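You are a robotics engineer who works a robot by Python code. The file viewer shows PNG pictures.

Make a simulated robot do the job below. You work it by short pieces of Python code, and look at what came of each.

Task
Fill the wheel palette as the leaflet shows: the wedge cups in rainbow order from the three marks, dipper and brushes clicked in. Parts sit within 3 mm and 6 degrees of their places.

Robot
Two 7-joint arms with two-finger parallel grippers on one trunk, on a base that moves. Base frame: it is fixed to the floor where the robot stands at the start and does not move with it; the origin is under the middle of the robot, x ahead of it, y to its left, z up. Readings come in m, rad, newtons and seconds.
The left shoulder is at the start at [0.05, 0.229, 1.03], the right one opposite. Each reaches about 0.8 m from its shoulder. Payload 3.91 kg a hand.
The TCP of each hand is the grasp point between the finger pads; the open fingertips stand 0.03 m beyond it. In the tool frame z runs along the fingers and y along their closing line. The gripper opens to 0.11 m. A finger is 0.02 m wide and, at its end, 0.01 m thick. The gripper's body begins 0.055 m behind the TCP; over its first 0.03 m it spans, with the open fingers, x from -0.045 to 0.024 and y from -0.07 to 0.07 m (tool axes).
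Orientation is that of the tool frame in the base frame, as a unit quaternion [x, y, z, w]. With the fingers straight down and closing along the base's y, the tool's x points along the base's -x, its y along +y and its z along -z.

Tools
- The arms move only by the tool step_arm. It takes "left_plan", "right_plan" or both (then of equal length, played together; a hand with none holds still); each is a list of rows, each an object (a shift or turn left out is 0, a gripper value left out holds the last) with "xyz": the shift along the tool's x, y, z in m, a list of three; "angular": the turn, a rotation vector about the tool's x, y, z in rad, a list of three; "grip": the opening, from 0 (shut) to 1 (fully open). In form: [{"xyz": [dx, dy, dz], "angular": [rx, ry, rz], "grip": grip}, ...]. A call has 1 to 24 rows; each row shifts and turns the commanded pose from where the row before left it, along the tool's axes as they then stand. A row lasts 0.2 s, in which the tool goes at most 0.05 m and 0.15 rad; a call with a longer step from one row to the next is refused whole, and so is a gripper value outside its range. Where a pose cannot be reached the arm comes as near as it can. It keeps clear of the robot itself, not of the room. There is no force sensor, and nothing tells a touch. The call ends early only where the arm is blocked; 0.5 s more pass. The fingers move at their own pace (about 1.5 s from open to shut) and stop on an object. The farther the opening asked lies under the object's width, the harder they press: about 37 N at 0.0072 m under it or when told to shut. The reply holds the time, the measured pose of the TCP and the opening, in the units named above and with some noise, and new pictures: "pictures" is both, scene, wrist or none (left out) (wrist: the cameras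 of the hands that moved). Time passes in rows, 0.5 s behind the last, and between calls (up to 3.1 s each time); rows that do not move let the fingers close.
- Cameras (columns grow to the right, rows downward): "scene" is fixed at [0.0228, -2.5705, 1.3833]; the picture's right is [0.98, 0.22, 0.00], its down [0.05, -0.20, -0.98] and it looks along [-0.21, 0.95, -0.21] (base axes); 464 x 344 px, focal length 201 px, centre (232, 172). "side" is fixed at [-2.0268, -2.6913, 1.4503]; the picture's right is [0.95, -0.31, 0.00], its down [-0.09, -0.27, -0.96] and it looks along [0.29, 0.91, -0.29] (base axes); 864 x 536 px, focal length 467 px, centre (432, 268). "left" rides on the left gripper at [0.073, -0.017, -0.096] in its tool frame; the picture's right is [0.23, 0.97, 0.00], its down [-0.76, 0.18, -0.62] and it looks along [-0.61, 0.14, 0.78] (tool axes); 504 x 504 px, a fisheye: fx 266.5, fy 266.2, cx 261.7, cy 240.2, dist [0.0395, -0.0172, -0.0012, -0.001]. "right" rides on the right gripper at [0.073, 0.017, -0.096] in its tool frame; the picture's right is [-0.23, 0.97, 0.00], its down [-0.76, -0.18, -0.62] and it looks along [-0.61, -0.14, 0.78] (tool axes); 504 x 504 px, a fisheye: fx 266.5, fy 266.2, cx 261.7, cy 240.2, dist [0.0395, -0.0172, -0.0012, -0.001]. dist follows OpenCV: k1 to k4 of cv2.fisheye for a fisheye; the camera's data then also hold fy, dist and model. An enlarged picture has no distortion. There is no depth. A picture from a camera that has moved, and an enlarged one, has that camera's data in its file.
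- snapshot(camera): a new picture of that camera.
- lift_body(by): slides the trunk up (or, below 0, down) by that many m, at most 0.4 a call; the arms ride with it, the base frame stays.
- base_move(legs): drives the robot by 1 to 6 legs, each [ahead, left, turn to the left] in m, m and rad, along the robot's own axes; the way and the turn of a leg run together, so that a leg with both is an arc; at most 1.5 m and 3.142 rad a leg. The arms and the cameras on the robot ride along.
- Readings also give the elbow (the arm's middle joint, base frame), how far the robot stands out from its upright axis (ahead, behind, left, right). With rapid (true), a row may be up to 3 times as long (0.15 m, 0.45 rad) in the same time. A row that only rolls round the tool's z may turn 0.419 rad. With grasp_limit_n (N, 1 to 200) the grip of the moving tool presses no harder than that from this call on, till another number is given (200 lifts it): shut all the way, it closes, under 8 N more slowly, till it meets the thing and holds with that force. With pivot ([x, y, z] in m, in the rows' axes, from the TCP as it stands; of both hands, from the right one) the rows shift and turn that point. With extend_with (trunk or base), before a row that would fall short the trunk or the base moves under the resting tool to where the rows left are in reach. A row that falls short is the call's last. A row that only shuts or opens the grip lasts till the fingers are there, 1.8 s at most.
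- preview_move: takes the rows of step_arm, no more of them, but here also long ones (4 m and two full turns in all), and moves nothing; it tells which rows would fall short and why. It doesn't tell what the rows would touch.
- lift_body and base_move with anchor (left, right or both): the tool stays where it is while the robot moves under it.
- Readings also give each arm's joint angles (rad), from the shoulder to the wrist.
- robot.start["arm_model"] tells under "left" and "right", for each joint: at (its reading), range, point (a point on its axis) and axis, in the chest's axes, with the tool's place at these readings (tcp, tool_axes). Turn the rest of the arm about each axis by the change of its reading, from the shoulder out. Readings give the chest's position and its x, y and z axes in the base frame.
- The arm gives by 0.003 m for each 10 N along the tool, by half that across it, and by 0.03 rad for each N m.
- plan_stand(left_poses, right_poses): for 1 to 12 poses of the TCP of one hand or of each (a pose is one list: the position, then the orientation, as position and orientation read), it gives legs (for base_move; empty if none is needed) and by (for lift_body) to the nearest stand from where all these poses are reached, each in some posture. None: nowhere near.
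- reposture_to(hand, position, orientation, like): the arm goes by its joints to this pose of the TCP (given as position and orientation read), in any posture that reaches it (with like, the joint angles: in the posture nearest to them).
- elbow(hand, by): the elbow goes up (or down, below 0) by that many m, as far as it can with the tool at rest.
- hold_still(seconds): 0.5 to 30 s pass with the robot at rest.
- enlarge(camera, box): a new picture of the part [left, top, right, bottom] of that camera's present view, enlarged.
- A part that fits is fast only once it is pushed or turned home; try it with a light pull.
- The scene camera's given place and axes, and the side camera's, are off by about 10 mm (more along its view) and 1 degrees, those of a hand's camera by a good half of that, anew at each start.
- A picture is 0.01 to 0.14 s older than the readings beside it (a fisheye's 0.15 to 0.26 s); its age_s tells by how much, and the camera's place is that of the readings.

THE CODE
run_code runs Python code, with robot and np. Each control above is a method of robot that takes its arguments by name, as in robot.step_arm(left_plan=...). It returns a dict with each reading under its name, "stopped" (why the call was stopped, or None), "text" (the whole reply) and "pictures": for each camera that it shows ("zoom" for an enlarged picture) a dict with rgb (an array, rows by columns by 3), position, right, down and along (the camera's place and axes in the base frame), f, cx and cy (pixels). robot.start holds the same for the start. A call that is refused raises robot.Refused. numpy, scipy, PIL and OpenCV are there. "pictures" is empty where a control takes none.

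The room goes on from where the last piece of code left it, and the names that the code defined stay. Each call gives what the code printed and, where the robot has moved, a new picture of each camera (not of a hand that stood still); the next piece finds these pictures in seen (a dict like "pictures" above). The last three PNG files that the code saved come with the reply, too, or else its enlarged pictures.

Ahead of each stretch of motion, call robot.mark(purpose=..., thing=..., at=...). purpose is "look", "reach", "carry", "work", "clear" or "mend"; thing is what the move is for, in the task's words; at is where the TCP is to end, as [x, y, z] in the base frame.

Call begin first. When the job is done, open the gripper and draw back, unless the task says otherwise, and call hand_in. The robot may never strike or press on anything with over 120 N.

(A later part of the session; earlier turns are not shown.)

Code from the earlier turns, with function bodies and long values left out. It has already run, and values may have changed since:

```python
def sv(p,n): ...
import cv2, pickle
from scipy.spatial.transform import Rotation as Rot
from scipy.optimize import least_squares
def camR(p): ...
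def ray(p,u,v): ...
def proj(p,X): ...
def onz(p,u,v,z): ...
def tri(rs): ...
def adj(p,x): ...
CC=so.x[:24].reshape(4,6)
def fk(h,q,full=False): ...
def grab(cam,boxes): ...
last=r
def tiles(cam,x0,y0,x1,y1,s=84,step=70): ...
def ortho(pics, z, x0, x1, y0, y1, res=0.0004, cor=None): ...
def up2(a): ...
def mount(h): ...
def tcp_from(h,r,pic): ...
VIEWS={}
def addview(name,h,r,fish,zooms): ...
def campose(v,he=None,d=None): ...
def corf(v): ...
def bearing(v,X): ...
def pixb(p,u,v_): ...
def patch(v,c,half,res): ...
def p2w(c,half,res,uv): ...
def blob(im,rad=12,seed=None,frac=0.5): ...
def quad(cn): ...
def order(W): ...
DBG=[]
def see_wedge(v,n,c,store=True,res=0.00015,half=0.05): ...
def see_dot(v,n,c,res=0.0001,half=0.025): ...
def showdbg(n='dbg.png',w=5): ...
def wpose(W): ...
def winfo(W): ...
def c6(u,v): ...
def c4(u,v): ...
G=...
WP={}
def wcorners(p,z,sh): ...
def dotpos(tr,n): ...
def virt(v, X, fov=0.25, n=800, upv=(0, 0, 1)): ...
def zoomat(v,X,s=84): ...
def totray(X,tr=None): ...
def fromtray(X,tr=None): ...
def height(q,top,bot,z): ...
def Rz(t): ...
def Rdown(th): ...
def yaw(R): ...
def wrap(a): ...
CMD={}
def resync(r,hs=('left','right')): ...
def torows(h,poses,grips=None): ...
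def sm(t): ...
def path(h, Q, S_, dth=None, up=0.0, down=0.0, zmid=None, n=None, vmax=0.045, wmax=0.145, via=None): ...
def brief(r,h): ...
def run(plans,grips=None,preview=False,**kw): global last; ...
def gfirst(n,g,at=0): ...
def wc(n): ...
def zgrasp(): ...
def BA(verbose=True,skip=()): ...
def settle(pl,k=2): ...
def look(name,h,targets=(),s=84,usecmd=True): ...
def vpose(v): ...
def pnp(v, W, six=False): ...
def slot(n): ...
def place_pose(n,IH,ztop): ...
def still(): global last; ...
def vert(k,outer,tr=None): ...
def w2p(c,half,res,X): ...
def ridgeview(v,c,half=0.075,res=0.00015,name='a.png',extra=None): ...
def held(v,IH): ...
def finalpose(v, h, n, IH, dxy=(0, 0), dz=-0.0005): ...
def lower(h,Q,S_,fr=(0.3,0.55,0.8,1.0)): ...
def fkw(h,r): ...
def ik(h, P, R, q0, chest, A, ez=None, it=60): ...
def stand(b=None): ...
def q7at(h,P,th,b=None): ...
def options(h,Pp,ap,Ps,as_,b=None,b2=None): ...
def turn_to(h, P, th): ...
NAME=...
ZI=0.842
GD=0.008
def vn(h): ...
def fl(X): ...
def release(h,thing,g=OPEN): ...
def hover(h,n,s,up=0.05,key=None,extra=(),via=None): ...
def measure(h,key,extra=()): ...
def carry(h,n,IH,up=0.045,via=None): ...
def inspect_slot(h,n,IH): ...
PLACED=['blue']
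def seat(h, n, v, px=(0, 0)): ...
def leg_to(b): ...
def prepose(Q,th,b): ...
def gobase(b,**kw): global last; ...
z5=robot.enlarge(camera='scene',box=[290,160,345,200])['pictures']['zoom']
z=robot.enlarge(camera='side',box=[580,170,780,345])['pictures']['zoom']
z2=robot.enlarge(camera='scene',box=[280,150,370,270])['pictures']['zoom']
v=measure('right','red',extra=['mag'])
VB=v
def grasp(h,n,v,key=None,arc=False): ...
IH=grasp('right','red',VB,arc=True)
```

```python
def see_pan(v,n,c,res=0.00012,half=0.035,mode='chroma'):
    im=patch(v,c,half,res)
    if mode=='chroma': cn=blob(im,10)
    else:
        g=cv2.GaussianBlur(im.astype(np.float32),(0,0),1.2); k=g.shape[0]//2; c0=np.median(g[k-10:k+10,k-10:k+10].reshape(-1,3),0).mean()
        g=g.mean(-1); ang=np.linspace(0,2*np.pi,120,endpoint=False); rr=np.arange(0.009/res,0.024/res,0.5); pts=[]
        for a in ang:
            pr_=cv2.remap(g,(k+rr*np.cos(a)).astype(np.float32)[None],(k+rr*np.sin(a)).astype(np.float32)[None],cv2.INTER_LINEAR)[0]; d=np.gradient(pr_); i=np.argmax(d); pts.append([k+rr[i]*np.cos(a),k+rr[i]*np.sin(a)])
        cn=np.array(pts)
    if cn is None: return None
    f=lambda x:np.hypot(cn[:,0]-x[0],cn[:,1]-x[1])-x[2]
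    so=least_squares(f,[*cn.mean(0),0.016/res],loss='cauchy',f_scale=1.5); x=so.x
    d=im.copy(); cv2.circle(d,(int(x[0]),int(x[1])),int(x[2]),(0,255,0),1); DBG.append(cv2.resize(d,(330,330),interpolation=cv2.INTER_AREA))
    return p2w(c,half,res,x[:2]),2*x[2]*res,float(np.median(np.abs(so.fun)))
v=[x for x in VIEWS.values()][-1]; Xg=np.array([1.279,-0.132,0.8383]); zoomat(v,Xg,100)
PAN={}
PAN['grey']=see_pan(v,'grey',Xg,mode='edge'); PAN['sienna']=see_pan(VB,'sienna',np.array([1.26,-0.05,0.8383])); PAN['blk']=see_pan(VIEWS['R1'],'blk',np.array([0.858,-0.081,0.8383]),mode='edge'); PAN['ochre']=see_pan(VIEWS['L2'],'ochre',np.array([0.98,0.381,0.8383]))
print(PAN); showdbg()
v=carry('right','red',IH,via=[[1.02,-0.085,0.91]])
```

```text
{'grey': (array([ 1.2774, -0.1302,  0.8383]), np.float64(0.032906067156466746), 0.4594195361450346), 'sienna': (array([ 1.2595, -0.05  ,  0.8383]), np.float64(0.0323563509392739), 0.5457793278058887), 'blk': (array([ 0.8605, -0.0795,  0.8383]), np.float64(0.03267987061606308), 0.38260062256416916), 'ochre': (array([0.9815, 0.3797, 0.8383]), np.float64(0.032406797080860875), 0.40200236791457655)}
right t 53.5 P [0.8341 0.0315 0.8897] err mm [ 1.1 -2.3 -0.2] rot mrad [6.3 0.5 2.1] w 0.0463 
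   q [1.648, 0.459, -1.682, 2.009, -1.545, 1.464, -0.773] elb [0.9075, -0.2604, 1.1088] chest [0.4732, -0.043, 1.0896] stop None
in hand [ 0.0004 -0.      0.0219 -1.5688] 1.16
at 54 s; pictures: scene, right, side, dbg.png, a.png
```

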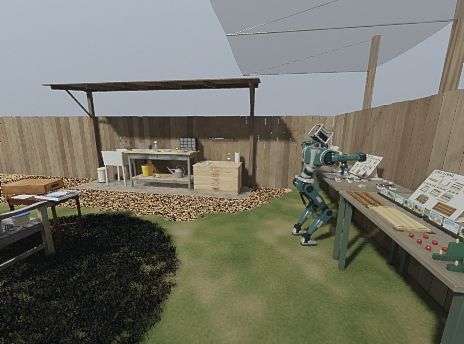

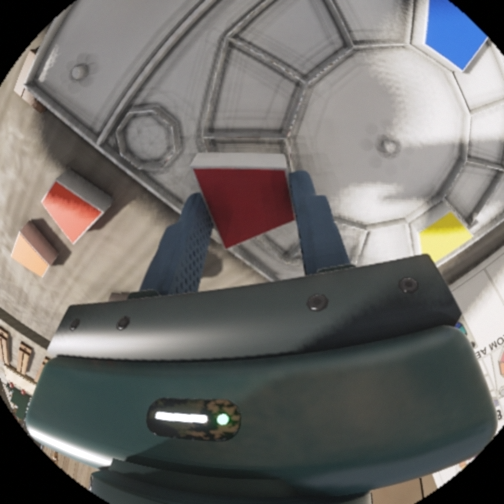

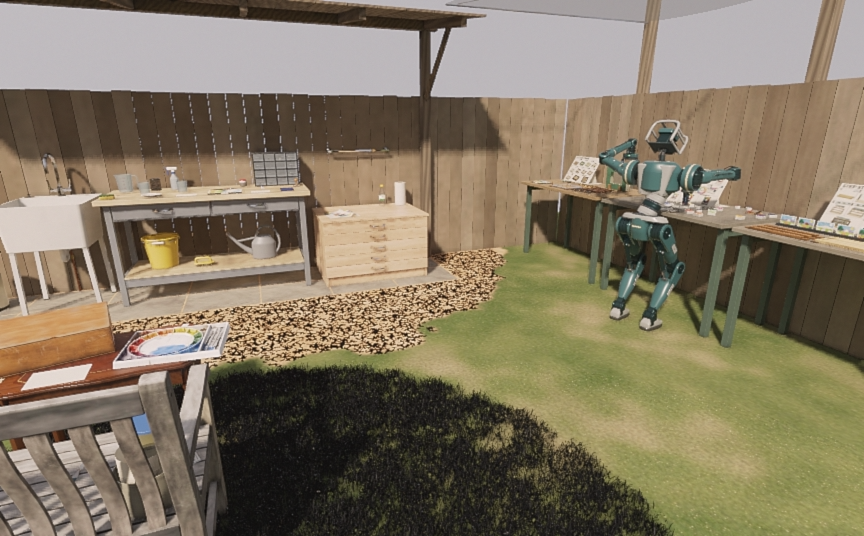

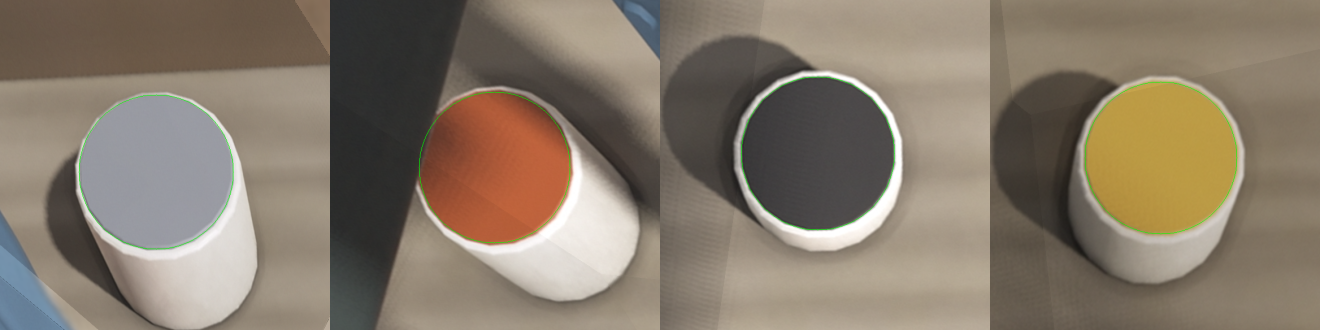

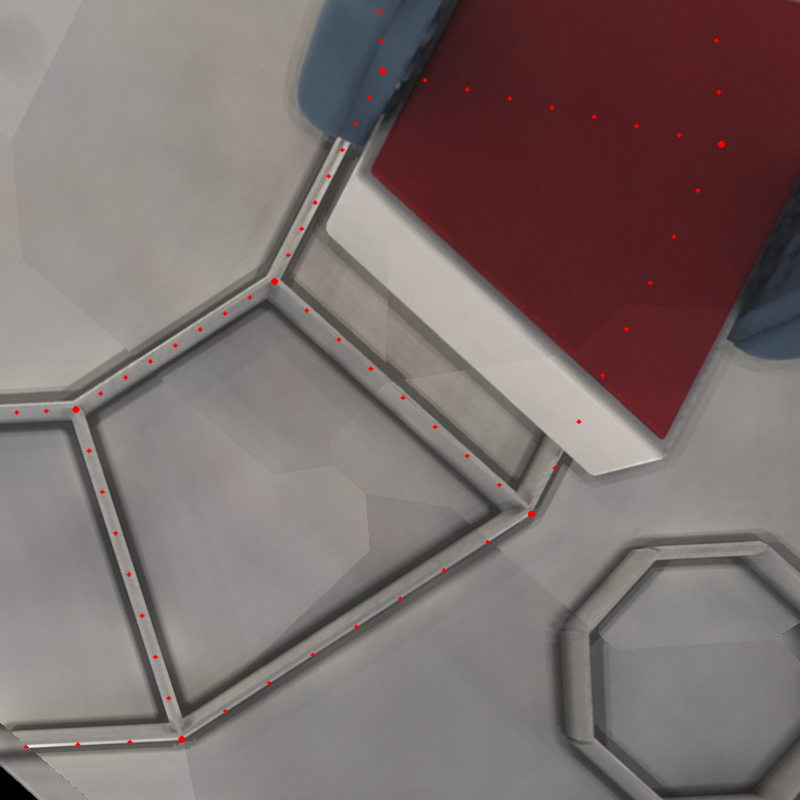

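```python
if seat('right','red',v,(0,-1)):
    v=hover('right','yor',1); showdbg()
```

```text
step mm [ -0.1   1.7 -27. ] turn deg 0.25
right t 55.3 P [0.8335 0.0344 0.8648] err mm [ 0.6 -1.1  1.9] rot mrad [-0.9 -3.9  3.5] w 0.0463 
   q [1.604, 0.443, -1.721, 1.991, -1.6, 1.436, -0.777] elb [0.9079, -0.2543, 1.0929] chest [0.4731, -0.043, 1.0897] stop None
slip mm [ 0.   0.1 -0.1] top z 0.8430
right t 56.1 P [0.8337 0.0342 0.863 ] err mm [ 0.8 -1.3  0.1] rot mrad [-0.9 -3.9  3.5] w 0.066 
   q [1.602, 0.443, -1.723, 1.991, -1.604, 1.435, -0.777] elb [0.9061, -0.2532, 1.0956] chest [0.4732, -0.0429, 1.0896] stop None
right t 59.1 P [ 0.9091 -0.3655  0.89  ] err mm [ 1.3 -2.6  1. ] rot mrad [ 0.   0.  -1.8] w 0.066 
   q [1.628, 1.749, -1.648, 2.119, -1.59, 1.559, -1.307] elb [0.6681, -0.5425, 1.0833] chest [0.4739, -0.0431, 1.0867] stop None
yor (array([ 0.9079, -0.3636,  0.8383]), np.float64(25.7), array([54.1, 30.7, 43.6])) shift mm [ 0.1 -0.7]
BA 25.5 505 ztop 0.8385 zin 0.8415 tray [0.8748 0.1154 0.049  0.8226 0.091 ] bad {} d [ 0.1  0.1  0.1 -0.   0.2 -0.6]
at 60 s; pictures: scene, right, side, b.png, dbg.png
```

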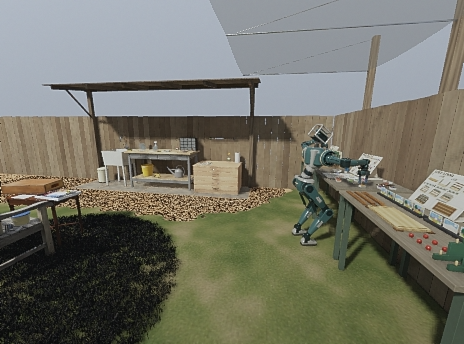

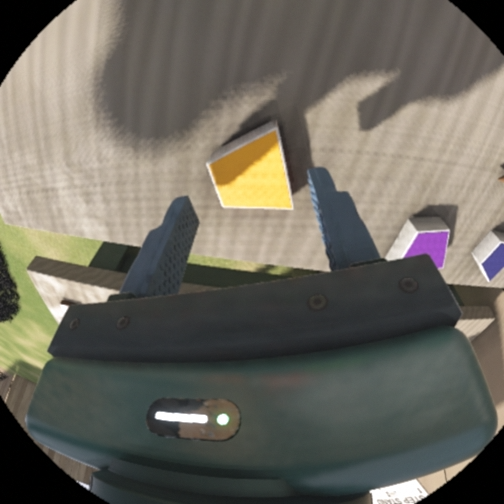

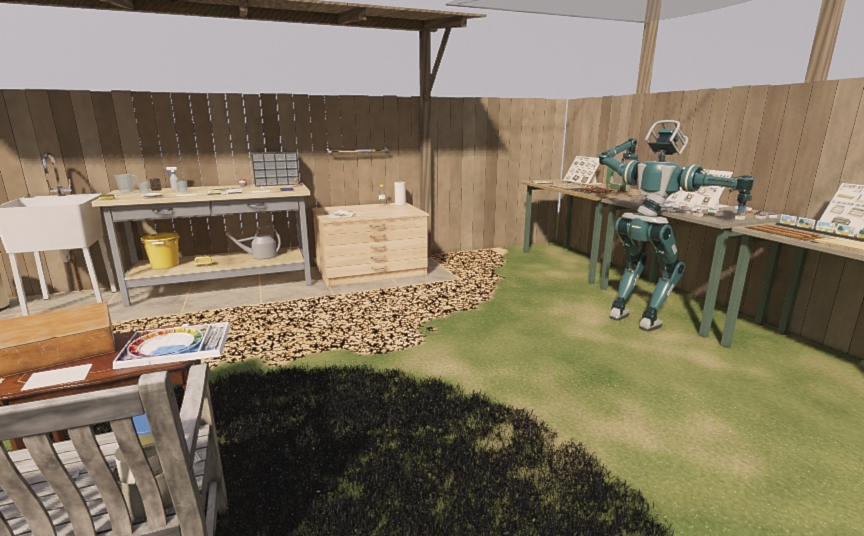

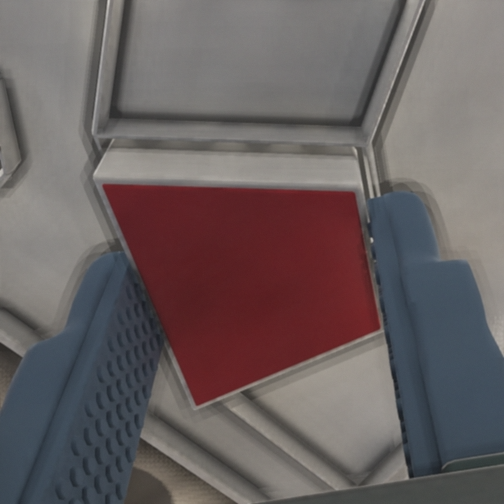

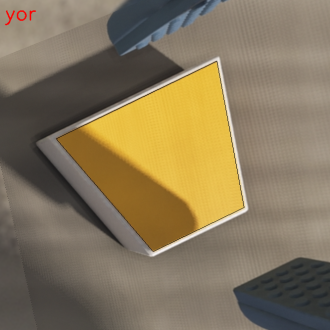

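```python
CMD['right']=(CMD['right'][0]+[0.0008,-0.0015,0.0004],CMD['right'][1])
def still(h='right'):
    global last
    last=robot.hold_still(seconds=0.5); e=np.array(last[h+'_position'])-CMD[h][0]
    if np.abs(e).max()<0.004: CMD[h]=(CMD[h][0]+0.25*e,CMD[h][1])
IH=grasp('right','yor',v); DBG.clear()
if IH is not None: v=carry('right','yor',IH)
```

```text
grasp at [ 0.9076 -0.3634  0.8606]
right t 60.7 P [ 0.9075 -0.3633  0.8591] err mm [-0.1  0.1 -1.5] rot mrad [-1.1 -1.7 -2.9] w 0.066 
   q [1.573, 1.74, -1.7, 2.114, -1.639, 1.461, -1.3] elb [0.6696, -0.5439, 1.0838] chest [0.4739, -0.0431, 1.0867] stop None
right t 62.1 P [ 0.9074 -0.3633  0.8591] err mm [-0.2  0.1 -1.5] rot mrad [-1.1 -1.7 -2.9] w 0.0459 
   q [1.573, 1.742, -1.7, 2.114, -1.639, 1.461, -1.3] elb [0.6684, -0.5424, 1.0831] chest [0.4739, -0.0431, 1.0867] stop None
in hand [0.0011 0.0002 0.0209 1.5729] 0.53
right t 65.2 P [0.9556 0.0739 0.8883] err mm [ 0.3  1.1 -0.6] rot mrad [ 3.8 -2.4 -3. ] w 0.0459 
   q [1.623, 0.342, -1.681, 1.484, -1.515, 1.48, 0.387] elb [0.9075, -0.225, 1.1035] chest [0.4735, -0.0437, 1.0902] stop None
in hand [0.0013 0.0002 0.0206 1.5739] 0.92
 saw blue (array([0.8255, 0.1908, 0.8415]), np.float64(122.9), array([53.9, 30.3, 43.8])) off mm [ 0.3 -1.4]
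 saw yel (array([0.9662, 0.1195, 0.8415]), np.float64(2.6), array([54.5, 30.8, 44. ])) off mm [ 0.3 -0.4]
BA 26.5 535 ztop 0.8386 zin 0.8435 tray [0.8748 0.1154 0.049  0.8226 0.091 ] bad {} d [ 0.1  0.3  0.  -0.  -0.  -0. ]
at 66 s; pictures: scene, right, side, a.png
```

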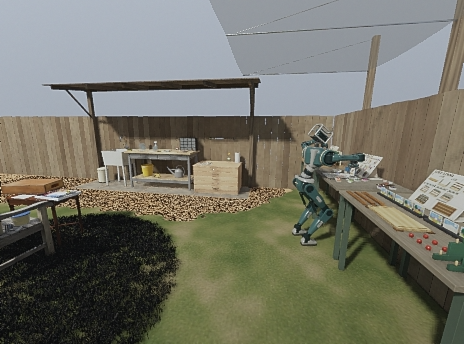

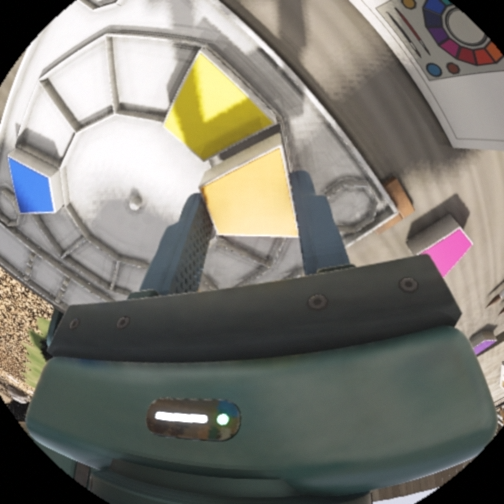

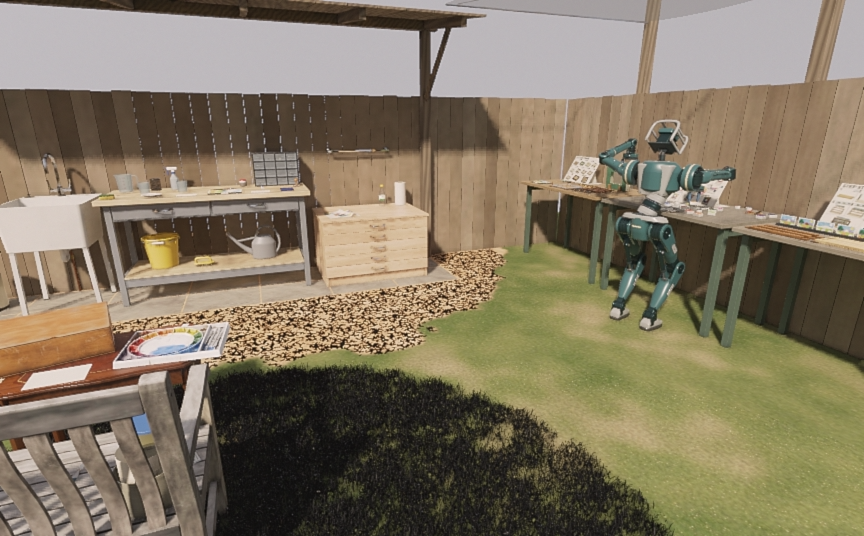

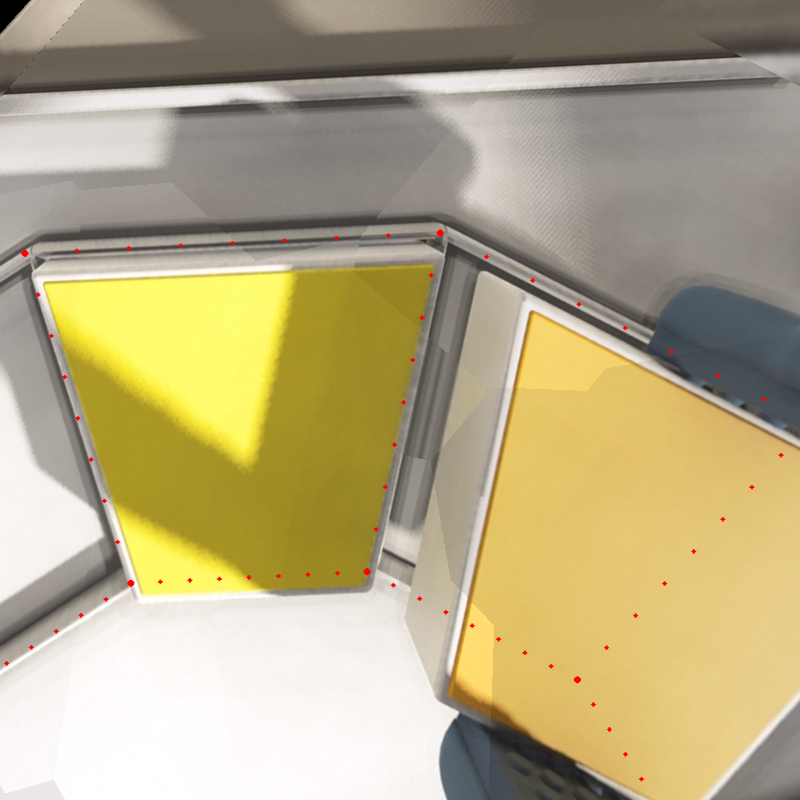

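```python
ZI=0.843
def hover_b(h,n,s,b,key=None,z=0.91,extra=()):
    key=key or n; w=WP[key]; Qh=np.r_[w[:2],z]; Qp,tp=prepose(Qh,w[2]-s*np.pi/2,b)
    pl=path(h,Qp,Rdown(tp),dth=turn_to(h,Qp,tp),up=0.045)
    r=run({h:pl},preview=True)
    if 'every row' not in r['text']: return None
    robot.mark(purpose='reach',thing=NAME[n]+' wedge cup',at=fl(np.r_[w[:2],0.861]))
    run({h:pl}); gobase(b); return measure(h,key,extra)
if seat('right','yor',v,(3,0)):
    A_=(0.43,0.0,0.0)
    v=hover_b('right','ror',1,A_); showdbg()
```

```text
step mm [ -0.3  -0.9 -26.4] turn deg -0.05
right t 66.8 P [0.9548 0.0724 0.8641] err mm [-0.2  0.3  1.7] rot mrad [ 1.4 -6.2  2.5] w 0.0459 
   q [1.585, 0.342, -1.703, 1.485, -1.552, 1.442, 0.387] elb [0.906, -0.2221, 1.0927] chest [0.4736, -0.0437, 1.0902] stop None
slip mm [ 0.1  0.1 -0.2] top z 0.8437
right t 67.6 P [0.9533 0.0726 0.8619] err mm [-1.7  0.5 -0.5] rot mrad [ 1.4 -6.2  5.2] w 0.066 
   q [1.581, 0.342, -1.705, 1.489, -1.555, 1.438, 0.393] elb [0.9101, -0.2223, 1.0926] chest [0.4736, -0.0437, 1.0901] stop None
8 rows every row is in reach
right t 69.6 P [ 0.8064 -0.0214  0.9097] err mm [-0.2  0.4 -0.3] rot mrad [ 3.8 -8.1  5.2] w 0.066 
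   q [1.689, 0.616, -1.651, 2.243, -1.51, 1.499, 0.164] elb [0.8995, -0.3084, 1.1187] chest [0.4741, -0.0436, 1.0888] stop None
base [0.4298, -0.0018, 1.0888] [0.4271, 0.0005, -0.004] None R [0.7496, -0.0917, 0.9096] L [0.8388, 0.4521, 1.0985]
ror (array([ 0.7521, -0.0913,  0.8386]), np.float64(-6.8), array([53.6, 30.1, 43.5])) shift mm [ 1.2 -0.1]
BA 27.6 553 ztop 0.8385 zin 0.8434 tray [0.875  0.1153 0.0489 0.8224 0.091 ] bad {} d [ 0.   0.2 -0.  -0.8  0.1 -0.1]
at 71 s; pictures: scene, right, left, side, b.png, dbg.png
```

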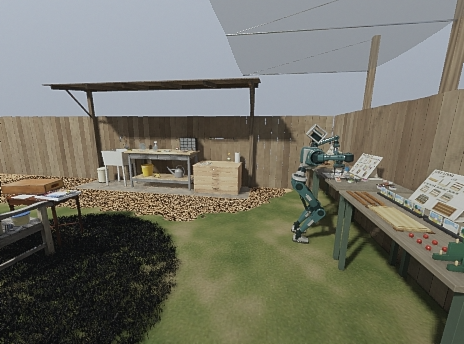

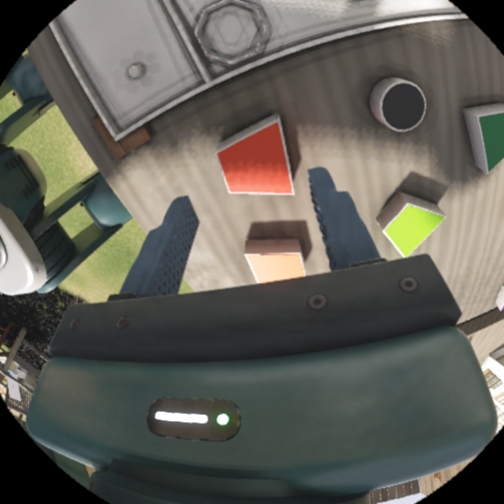

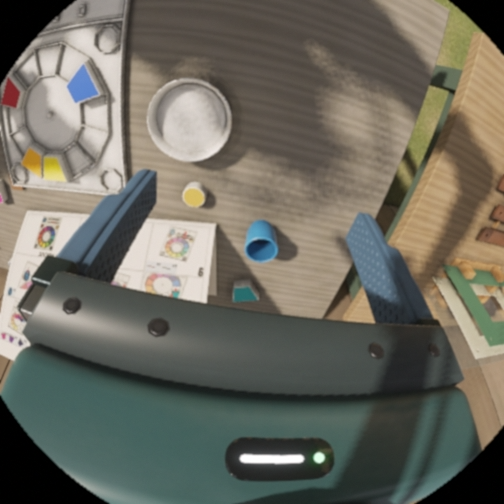

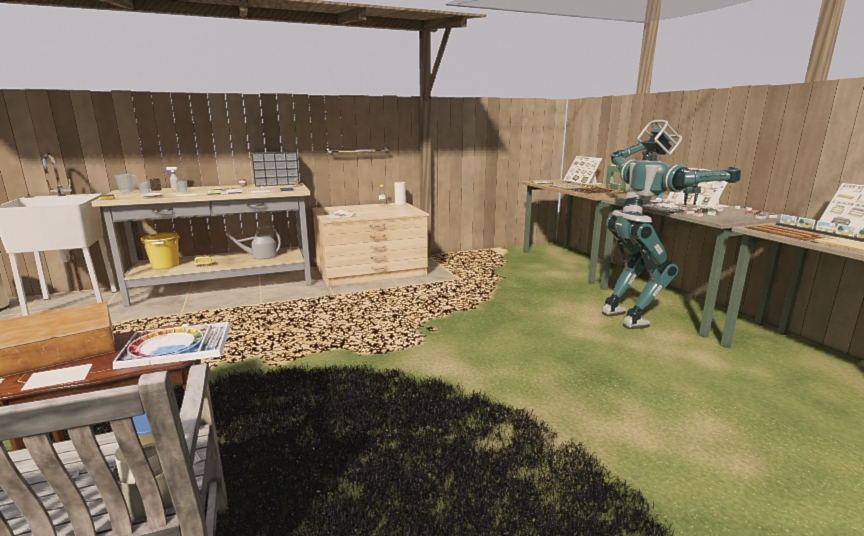

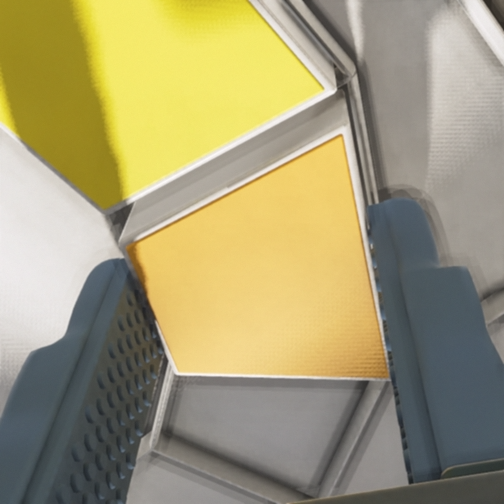

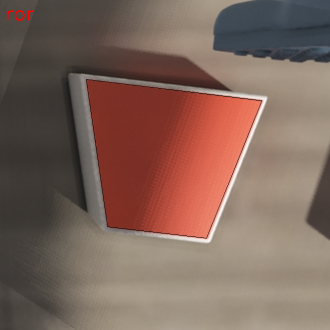

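```python
VPIN=v; cf=corf(v)(v['pics'][0])
for uv in [(135,70),(232,35),(398,105)]: zoomat(v,onz(cf,*uv,0.83),90)
print(see_pan(v,'blk',PAN['blk'][0],mode='edge'),PAN['blk'])
vl=look('L3','left',[],usecmd=False); VL3=vl; vl['pics']+=tiles('left',0,0,290,280)
for k in ('blue_in','teal'):
    W=see_wedge(vl,k,wc(k)); print(k,winfo(W),WP[k])
BA(False); DBG.clear()
IH=grasp('right','ror',v,arc=True); DBG.clear()
if IH is not None: v=carry('right','ror',IH)
```

```text
(array([ 0.8605, -0.0795,  0.8383]), np.float64(0.032744964363383436), 0.490244807917108) (array([ 0.8605, -0.0795,  0.8383]), np.float64(0.03267987061606308), 0.38260062256416916)
blue_in (array([0.8276, 0.1935, 0.8434]), np.float64(123.0), array([52.7, 30. , 42.4])) [0.8279 0.1898 2.1443]
teal (array([1.1852, 0.4964, 0.8385]), np.float64(21.9), array([50.2, 30.4, 42.1])) [1.1869 0.4964 0.3626]
BA 40.3 583 ztop 0.8386 zin 0.8425 tray [0.875  0.1152 0.0484 0.8226 0.091 ] bad {('L3', 'teal'): 5.1} d [-0.9 -0.5  0.1 -0.3 -0.2  1. ]
grasp at [ 0.7516 -0.0906  0.8611]
6 rows every row is in reach
right t 72.7 P [ 0.7517 -0.0884  0.8616] err mm [0.1 2.2 0.5] rot mrad [ 5.3 -6.  -0.7] w 0.066 
   q [1.592, 0.602, -1.733, 2.222, -1.653, 1.438, 0.171] elb [0.7461, -0.39, 1.0897] chest [0.4294, -0.0017, 1.0888] stop None
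right t 74.1 P [ 0.7518 -0.0899  0.8616] err mm [0.2 0.7 0.5] rot mrad [ 5.3 -6.  -0.7] w 0.0459 
   q [1.592, 0.6, -1.733, 2.22, -1.653, 1.438, 0.169] elb [0.7461, -0.39, 1.0897] chest [0.4294, -0.0017, 1.0889] stop None
in hand [-0.0003  0.0002  0.0213  1.5722] 0.52
right t 77.1 P [0.878  0.0241 0.8906] err mm [-1.7 -0.2  0.3] rot mrad [ 4.  -1.9  3. ] w 0.0459 
   q [1.649, 0.168, -1.682, 1.506, -1.489, 1.473, 1.279] elb [0.7902, -0.2633, 1.1063] chest [0.4291, -0.0003, 1.0844] stop None
in hand [-0.0004  0.0001  0.0216  1.573 ] 0.92
 saw yor (array([0.9549, 0.0734, 0.8425]), np.float64(-27.1), array([53.7, 30.3, 43.5])) off mm [-1.3 -0. ]
BA 40.7 601 ztop 0.8386 zin 0.8428 tray [0.875  0.1152 0.0484 0.8226 0.091 ] bad {('L3', 'teal'): 5.1} d [-0.1  0.1 -0.  -0.  -0.  -0.2]
at 78 s; pictures: scene, right, side, a.png
```

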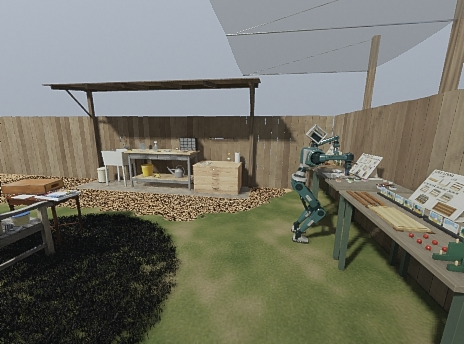

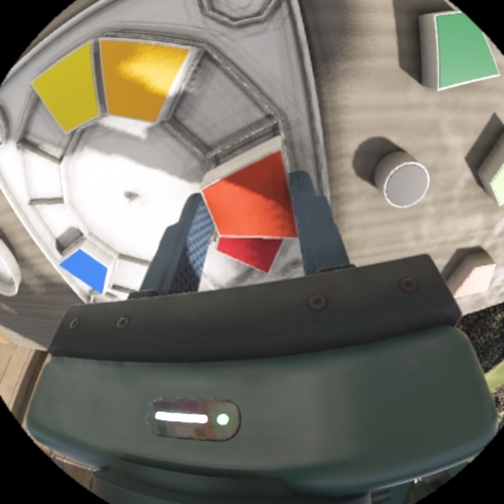

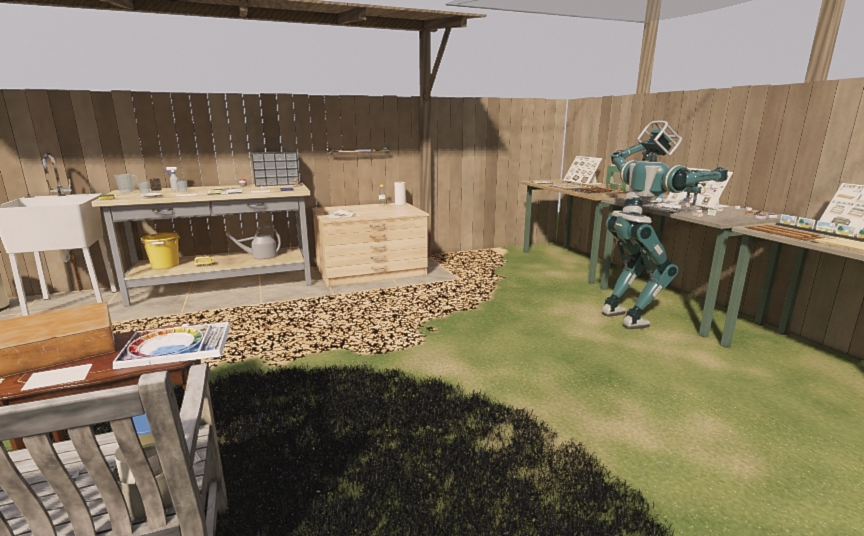

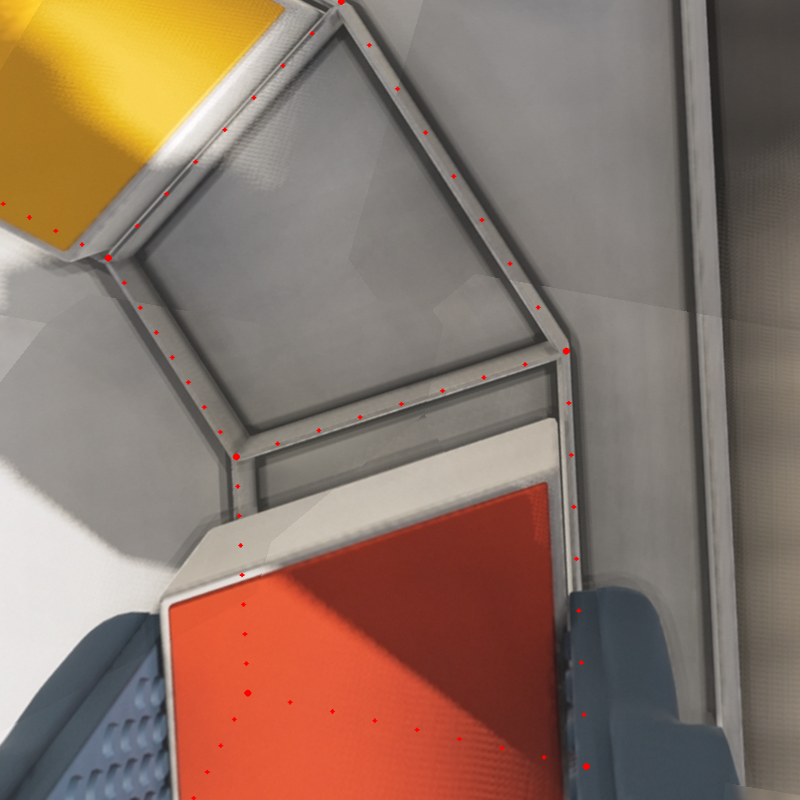

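```python
VIEWS['L3']['obs'].pop('teal')
def still(h='right'):
    global last
    last=robot.hold_still(seconds=0.5); e=np.array(last[h+'_position'])-CMD[h][0]
    w=Rot.from_matrix(Rot.from_quat(last[h+'_orientation']).as_matrix()@CMD[h][1].T).as_rotvec()
    if np.abs(e).max()<0.004 and np.abs(w).max()<0.015: CMD[h]=(CMD[h][0]+0.25*e,Rot.from_rotvec(0.3*w).as_matrix()@CMD[h][1])
if seat('right','ror',v,(0,0)):
    v=hover('right','org',-1); showdbg()
```

```text
step mm [  1.1   0.5 -27.2] turn deg -0.37
right t 79.0 P [0.8815 0.0256 0.8659] err mm [1.2 0.9 2.6] rot mrad [ 4.1 -3.9  3.4] w 0.0459 
   q [1.609, 0.159, -1.712, 1.491, -1.524, 1.436, 1.279] elb [0.7865, -0.2591, 1.0922] chest [0.4288, -0.0004, 1.0845] stop None
slip mm [-0.1 -0.   0.1] top z 0.8441
right t 79.7 P [0.8798 0.0261 0.8637] err mm [-0.5  1.4  0.4] rot mrad [ 4.1 -3.9  3.4] w 0.0661 
   q [1.607, 0.157, -1.712, 1.489, -1.525, 1.436, 1.281] elb [0.7892, -0.258, 1.0902] chest [0.429, -0.0004, 1.0844] stop None
right t 83.0 P [ 0.7358 -0.192   0.8873] err mm [ 0.1  0.8 -1.7] rot mrad [ 6.8 -7.3 -3.5] w 0.0661 
   q [1.641, 1.023, -1.676, 2.4, -1.587, 1.506, -0.129] elb [0.6574, -0.4827, 1.0942] chest [0.4292, -0.0005, 1.0844] stop None
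org (array([ 0.7346, -0.1928,  0.8386]), np.float64(176.4), array([53.3, 30.9, 43.6])) shift mm [-1.1  0. ]
BA 35.1 607 ztop 0.8386 zin 0.8427 tray [0.8748 0.1154 0.0488 0.8226 0.091 ] bad {} d [-0.1 -0.  -0.1  0.8 -0.2 -0.4]
at 83 s; pictures: scene, right, side, b.png, dbg.png
```

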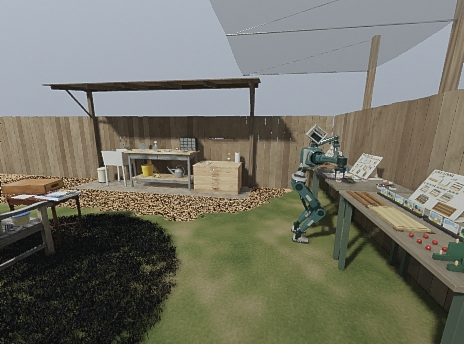

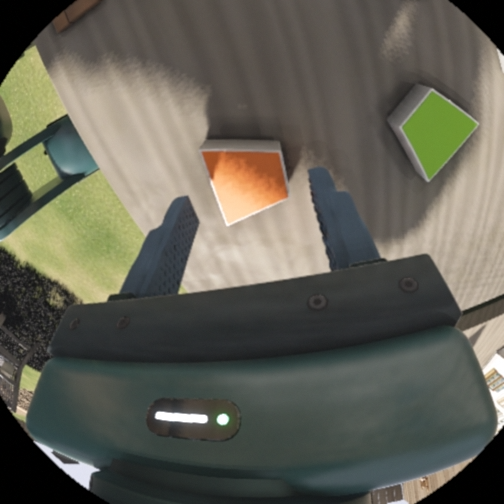

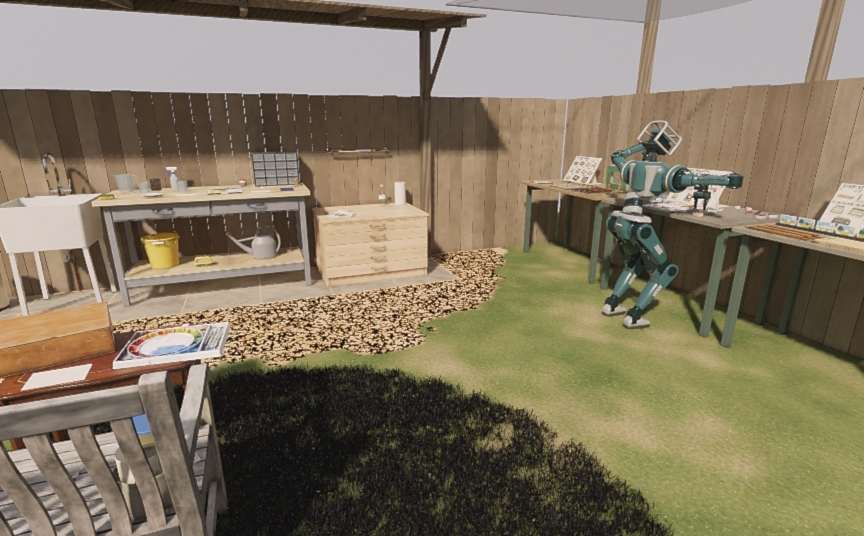

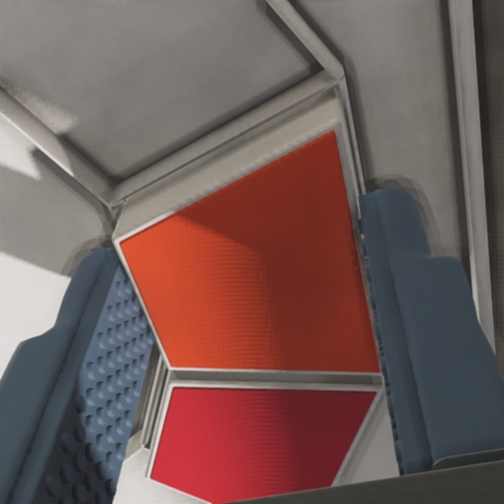

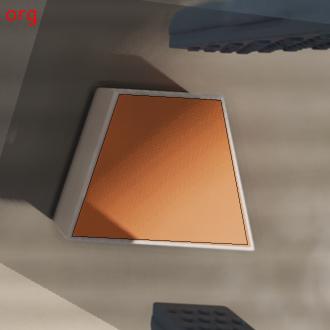

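```python
CMD['right']=(CMD['right'][0],Rot.from_rotvec([0.002,-0.002,0]).as_matrix()@CMD['right'][1])
IH=grasp('right','org',v); DBG.clear()
if IH is not None: v=carry('right','org',IH)
```

```text
grasp at [ 0.7347 -0.1924  0.8616]
right t 84.5 P [ 0.7346 -0.1926  0.8617] err mm [-0.1 -0.2  0.1] rot mrad [ 3.2 -2.7 -1.4] w 0.0661 
   q [1.574, 1.021, -1.717, 2.396, -1.682, 1.464, -0.122] elb [0.6577, -0.4836, 1.0802] chest [0.4292, -0.0006, 1.0844] stop None
NOT AS EXPECTED
at 85 s; pictures: scene, right, side, 338_zoom.png
```

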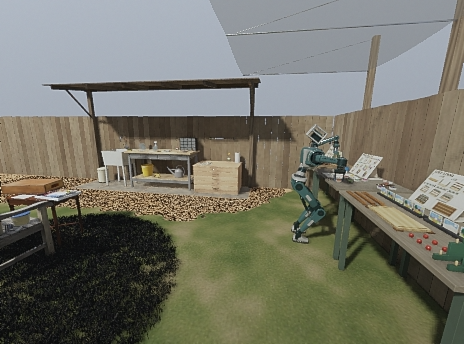

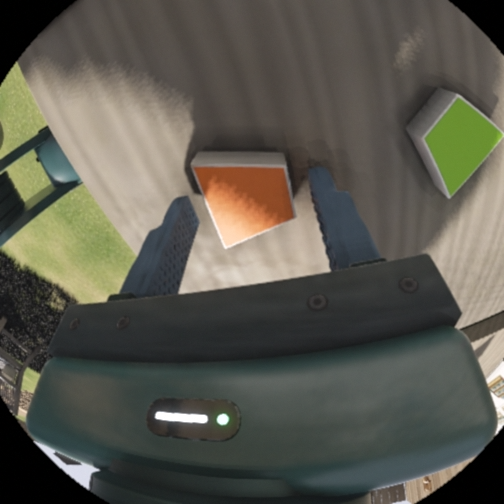

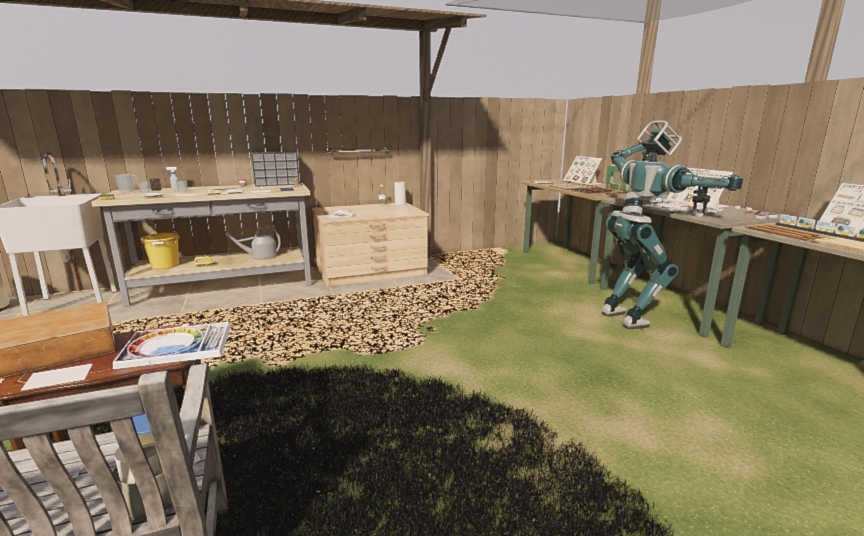

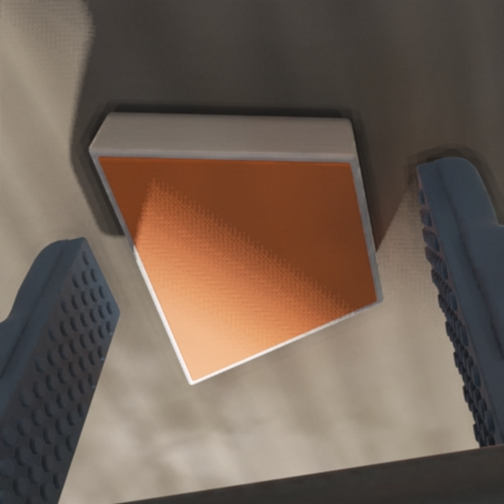

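```python
see_wedge_blob=see_wedge
def see_wedge_edge(v,n,c,a,store=False,res=0.00015,half=0.05,rng=0.0035):
    im=patch(v,c,half,res); f=cv2.GaussianBlur(im.astype(np.float32),(0,0),1.0)+3; ch=f/f.sum(-1,keepdims=True); k=im.shape[0]//2
    c0=np.median(ch[k-60:k+60,k-60:k+60].reshape(-1,3),0); g=np.array([0.345,0.333,0.322]); e=(c0-g)/np.linalg.norm(c0-g); s=((ch-g)@e).astype(np.float32)
    q=w2p(c,half,res,wcorners([c[0],c[1],a],c[2],G['shape'])); cen=q.mean(0)
    for rg in (rng/res,6):
        Ls=[]
        for i in range(4):
            A,B_=q[i],q[(i+1)%4]; t=(B_-A)/np.linalg.norm(B_-A); nn=np.array([-t[1],t[0]]); nn*=np.sign(nn@(A-cen)); dd=np.arange(-rg,rg,0.25); pts=[]
            for u in np.linspace(0.12,0.88,40):
                X=A+(B_-A)*u+dd[:,None]*nn; pr_=cv2.remap(s,X[None,:,0].astype(np.float32),X[None,:,1].astype(np.float32),cv2.INTER_CUBIC)[0]; pts.append(X[np.argmin(np.gradient(pr_))])
            vx,vy,x0,y0=cv2.fitLine(np.float32(pts),cv2.DIST_WELSCH,1.0,0.01,0.01).ravel(); Ls.append(np.cross([x0,y0,1],[x0+vx,y0+vy,1]))
        q=np.array([(lambda w:w[:2]/w[2])(np.cross(Ls[i-1],Ls[i])) for i in range(4)])
    d=im.copy(); cv2.polylines(d,[q.round().astype(np.int32)],True,(0,0,0),1); cv2.putText(d,n+' e',(10,40),0,1.3,(255,0,0),2); DBG.append(cv2.resize(d,(330,330),interpolation=cv2.INTER_AREA))
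    W=p2w(c,half,res,q)
    if store: v['obs'][n]=bearing(v,W)
    return W
HINT={}
def see_wedge(v,n,c,store=True,**kw):
    W=see_wedge_blob(v,n,c,store=False,**kw)
    def good(W):
        if W is None: return False
        s=winfo(W)[2]/(G['shape']*1000); return np.ptp(s)<0.03 and abs(s.mean()-1)<0.06
    if not good(W):
        a=WP[n][2] if n in WP else (slot(n[:-3])[2] if n.endswith('_in') else (yaw(vpose(v)[1])+HINT['a'] if n=='held' else None))
        if a is not None:
            DBG.pop(); W=see_wedge_edge(v,n,np.asarray(c),a)
            if not good(W): print('weak',n,winfo(W)); W=None if np.abs(winfo(W)[2]-G['shape']*1000).max()>3.5 else W
    if store and W is not None: v['obs'][n]=bearing(v,W)
    return W
def held(v,IH):
    HINT['a']=IH[3]; P,R=vpose(v); c=P+R@IH[:3]; W=see_wedge(v,'held',c,store=False); x,e=pnp(v,W); x[3]=IH[3]+wrap(x[3]-IH[3]); DBG.pop(); return x,e
r=run({'right':[CMD['right']]},{'right':[0.0]},grasp_limit_n=20)
v=look(vn('right'),'right',[wc('org')],170); W=see_wedge(v,'org',wc('org'),store=False); IH,e=pnp(v,W); print(IH,e); showdbg()
if abs(r['right_grip_width']-0.046)<0.002: v=carry('right','org',IH)
```

```text
right t 85.9 P [ 0.7346 -0.1926  0.8617] err mm [-0.1 -0.2  0.1] rot mrad [ 3.2 -2.7 -1.4] w 0.046 
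   q [1.574, 1.021, -1.717, 2.396, -1.682, 1.464, -0.124] elb [0.6577, -0.4836, 1.0802] chest [0.4292, -0.0006, 1.0844] stop None
[0.0011 0.0004 0.0207 4.7175] 2.134649406130937
right t 90.1 P [0.9255 0.0384 0.8904] err mm [ 0.1 -0.6  0.7] rot mrad [-1.9 -0.6 -1.6] w 0.046 
   q [1.578, 0.059, -1.611, 1.229, -1.553, 1.538, -2.538] elb [0.7903, -0.2281, 1.0872] chest [0.4285, -0.0006, 1.0871] stop None
in hand [0.0007 0.0002 0.0214 4.7177] 1.14
 saw red (array([0.8333, 0.0339, 0.8427]), np.float64(-117.1), array([54.1, 30.5, 43.6])) off mm [ 0.2 -0.4]
 saw ror (array([0.8795, 0.0242, 0.8427]), np.float64(-87.4), array([54. , 30.5, 43.7])) off mm [ 0.3 -0. ]
BA 36.1 637 ztop 0.8386 zin 0.8432 tray [0.8748 0.1154 0.0488 0.8226 0.091 ] bad {} d [ 0.  -0.1 -0.  -0.  -0.  -0.5]
at 91 s; pictures: scene, right, side, dbg.png, a.png
```

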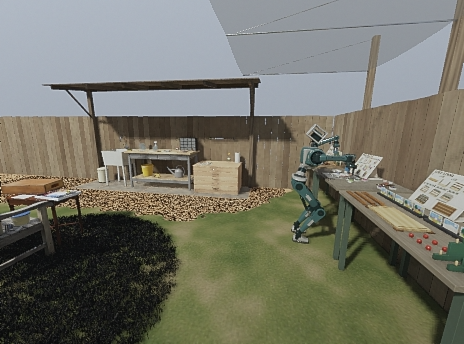

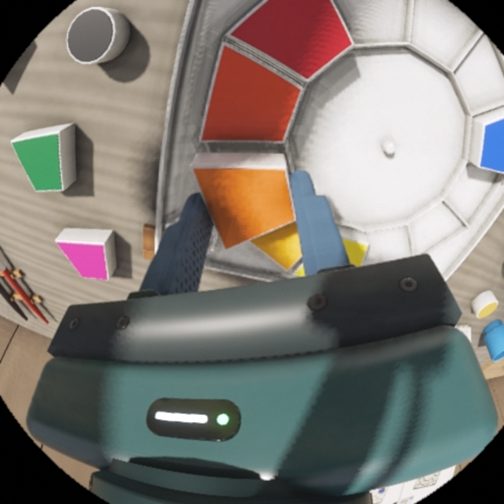

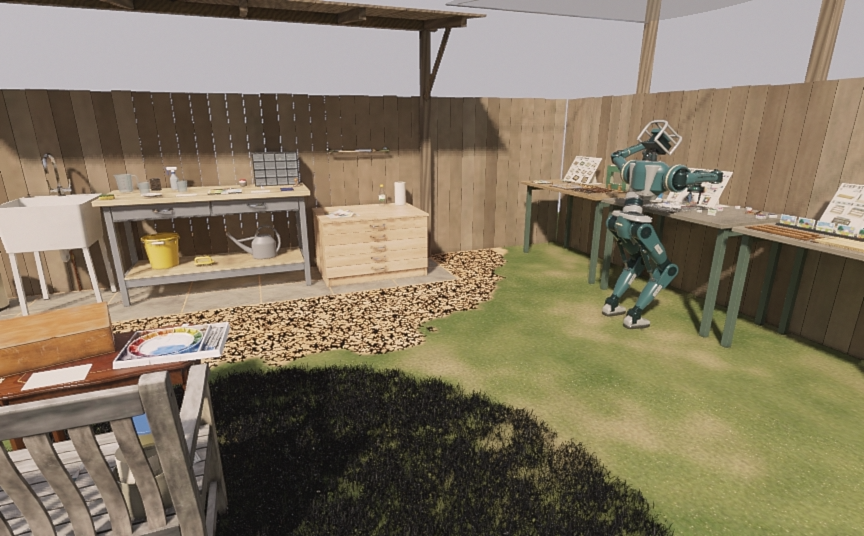

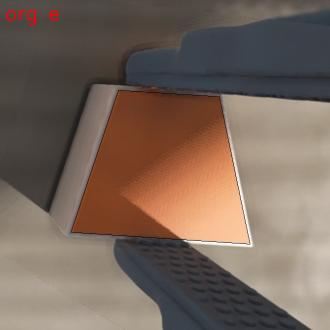

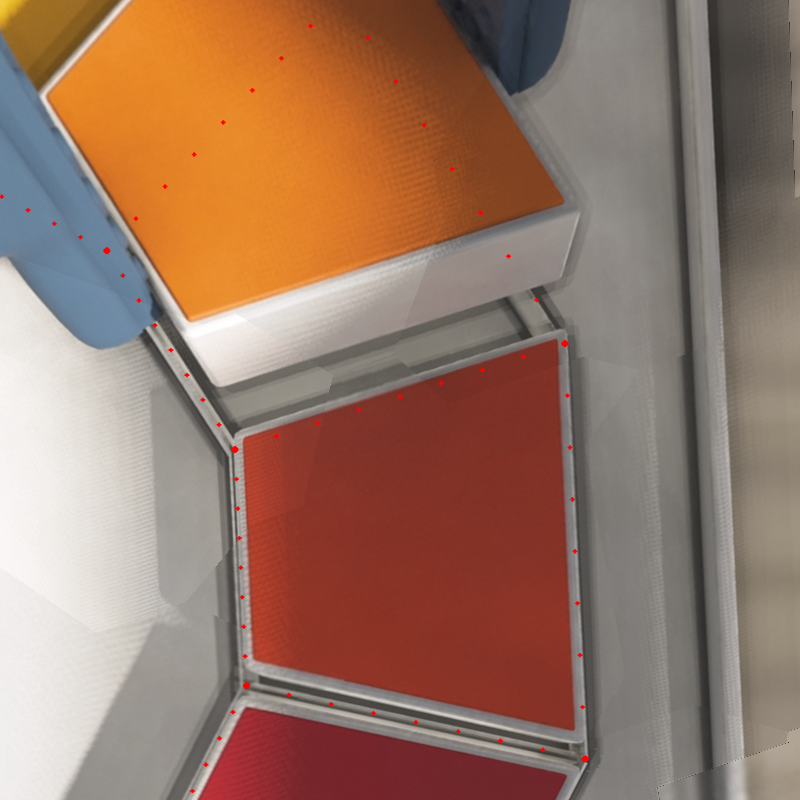

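```python
def seat(h,n,v,px=(0,0)):
    res=v['rv'][2]; IH=v['IH']; Q,R_=finalpose(v,h,n,IH,dxy=(-px[1]*res,-px[0]*res),dz=0.0007)
    robot.mark(purpose='carry',thing=NAME[n]+' wedge cup',at=fl(Q))
    r=run({h:lower(h,Q,R_,(0.3,0.58,0.8,0.94,1.0))})
    v2=look(vn(h),h,[np.r_[slot(n)[:2],0.835]],170); IH2,e=held(v2,IH); top=r[h+'_position'][2]-IH2[2]
    print('slip mm',((IH2-IH)[:3]*1000).round(1),'top z %.4f'%top); sv(v2['pics'][1],'b.png')
    ok=top<0.8457 and np.abs(IH2-IH)[:3].max()<0.002
    if ok: PLACED.append(n); release(h,NAME[n]+' wedge cup')
    else: print('NOT SEATED')
    return ok
seat('right','org',v,(0,0))
def qz(th): return [float(x) for x in Rot.from_matrix(Rdown(th)).as_quat()]
for nm,P in [('ind',[1.172,-0.379,0.861]),('red',[1.18,-0.11,0.861]),('x1.15',[1.15,-0.23,0.861]),('x1.12',[1.12,-0.23,0.861]),('x1.21',[1.21,-0.13,0.861]),('x1.24',[1.24,-0.13,0.861]),('sienna',[1.26,-0.05,0.861]),('grey',[1.277,-0.13,0.861])]:
    r=robot.plan_stand(right_poses=[P+qz(np.pi/2)]); print(nm,r['text'].replace('\n',' '))
r=robot.plan_stand(left_poses=[[1.187,0.496,0.861]+qz(-1.2)]); print('teal',r['text'].replace('\n',' '))
```

```text
step mm [ -0.2   0.1 -25.8] turn deg 0.24
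right t 91.8 P [0.9258 0.0399 0.8659] err mm [0.7 0.9 1.8] rot mrad [ 0.6  2.3 -0.8] w 0.046 
   q [1.539, 0.056, -1.634, 1.223, -1.58, 1.501, -2.545] elb [0.791, -0.2277, 1.0777] chest [0.4282, -0.0007, 1.0871] stop None
slip mm [-0.1 -0.   0.2] top z 0.8443
right t 92.6 P [0.9261 0.0405 0.8632] err mm [ 1.   1.5 -0.9] rot mrad [ 0.6  2.3 -0.8] w 0.0662 
   q [1.536, 0.058, -1.635, 1.223, -1.581, 1.497, -2.543] elb [0.7907, -0.2263, 1.0749] chest [0.4284, -0.0006, 1.087] stop None
ind legs: [[0.0, -0.225, 0.0], [0.0, 0.0, 1.047]] by: -0.2
red legs: [[0.0, -0.075, 0.0], [0.0, 0.0, 1.571]] by: 0.0
x1.15 legs: [[0.0, -0.225, 0.0], [0.0, 0.0, 1.571]] by: 0.0
x1.12 legs: [[0.0, 0.0, 0.524]] by: 0.0
x1.21 legs: [[0.0, -0.15, 0.0], [0.0, 0.0, 1.571]] by: 0.0
x1.24 legs: None by: None
sienna legs: None by: None
grey legs: None by: None
teal legs: None by: None
at 93 s; pictures: scene, right, side, b.png
```

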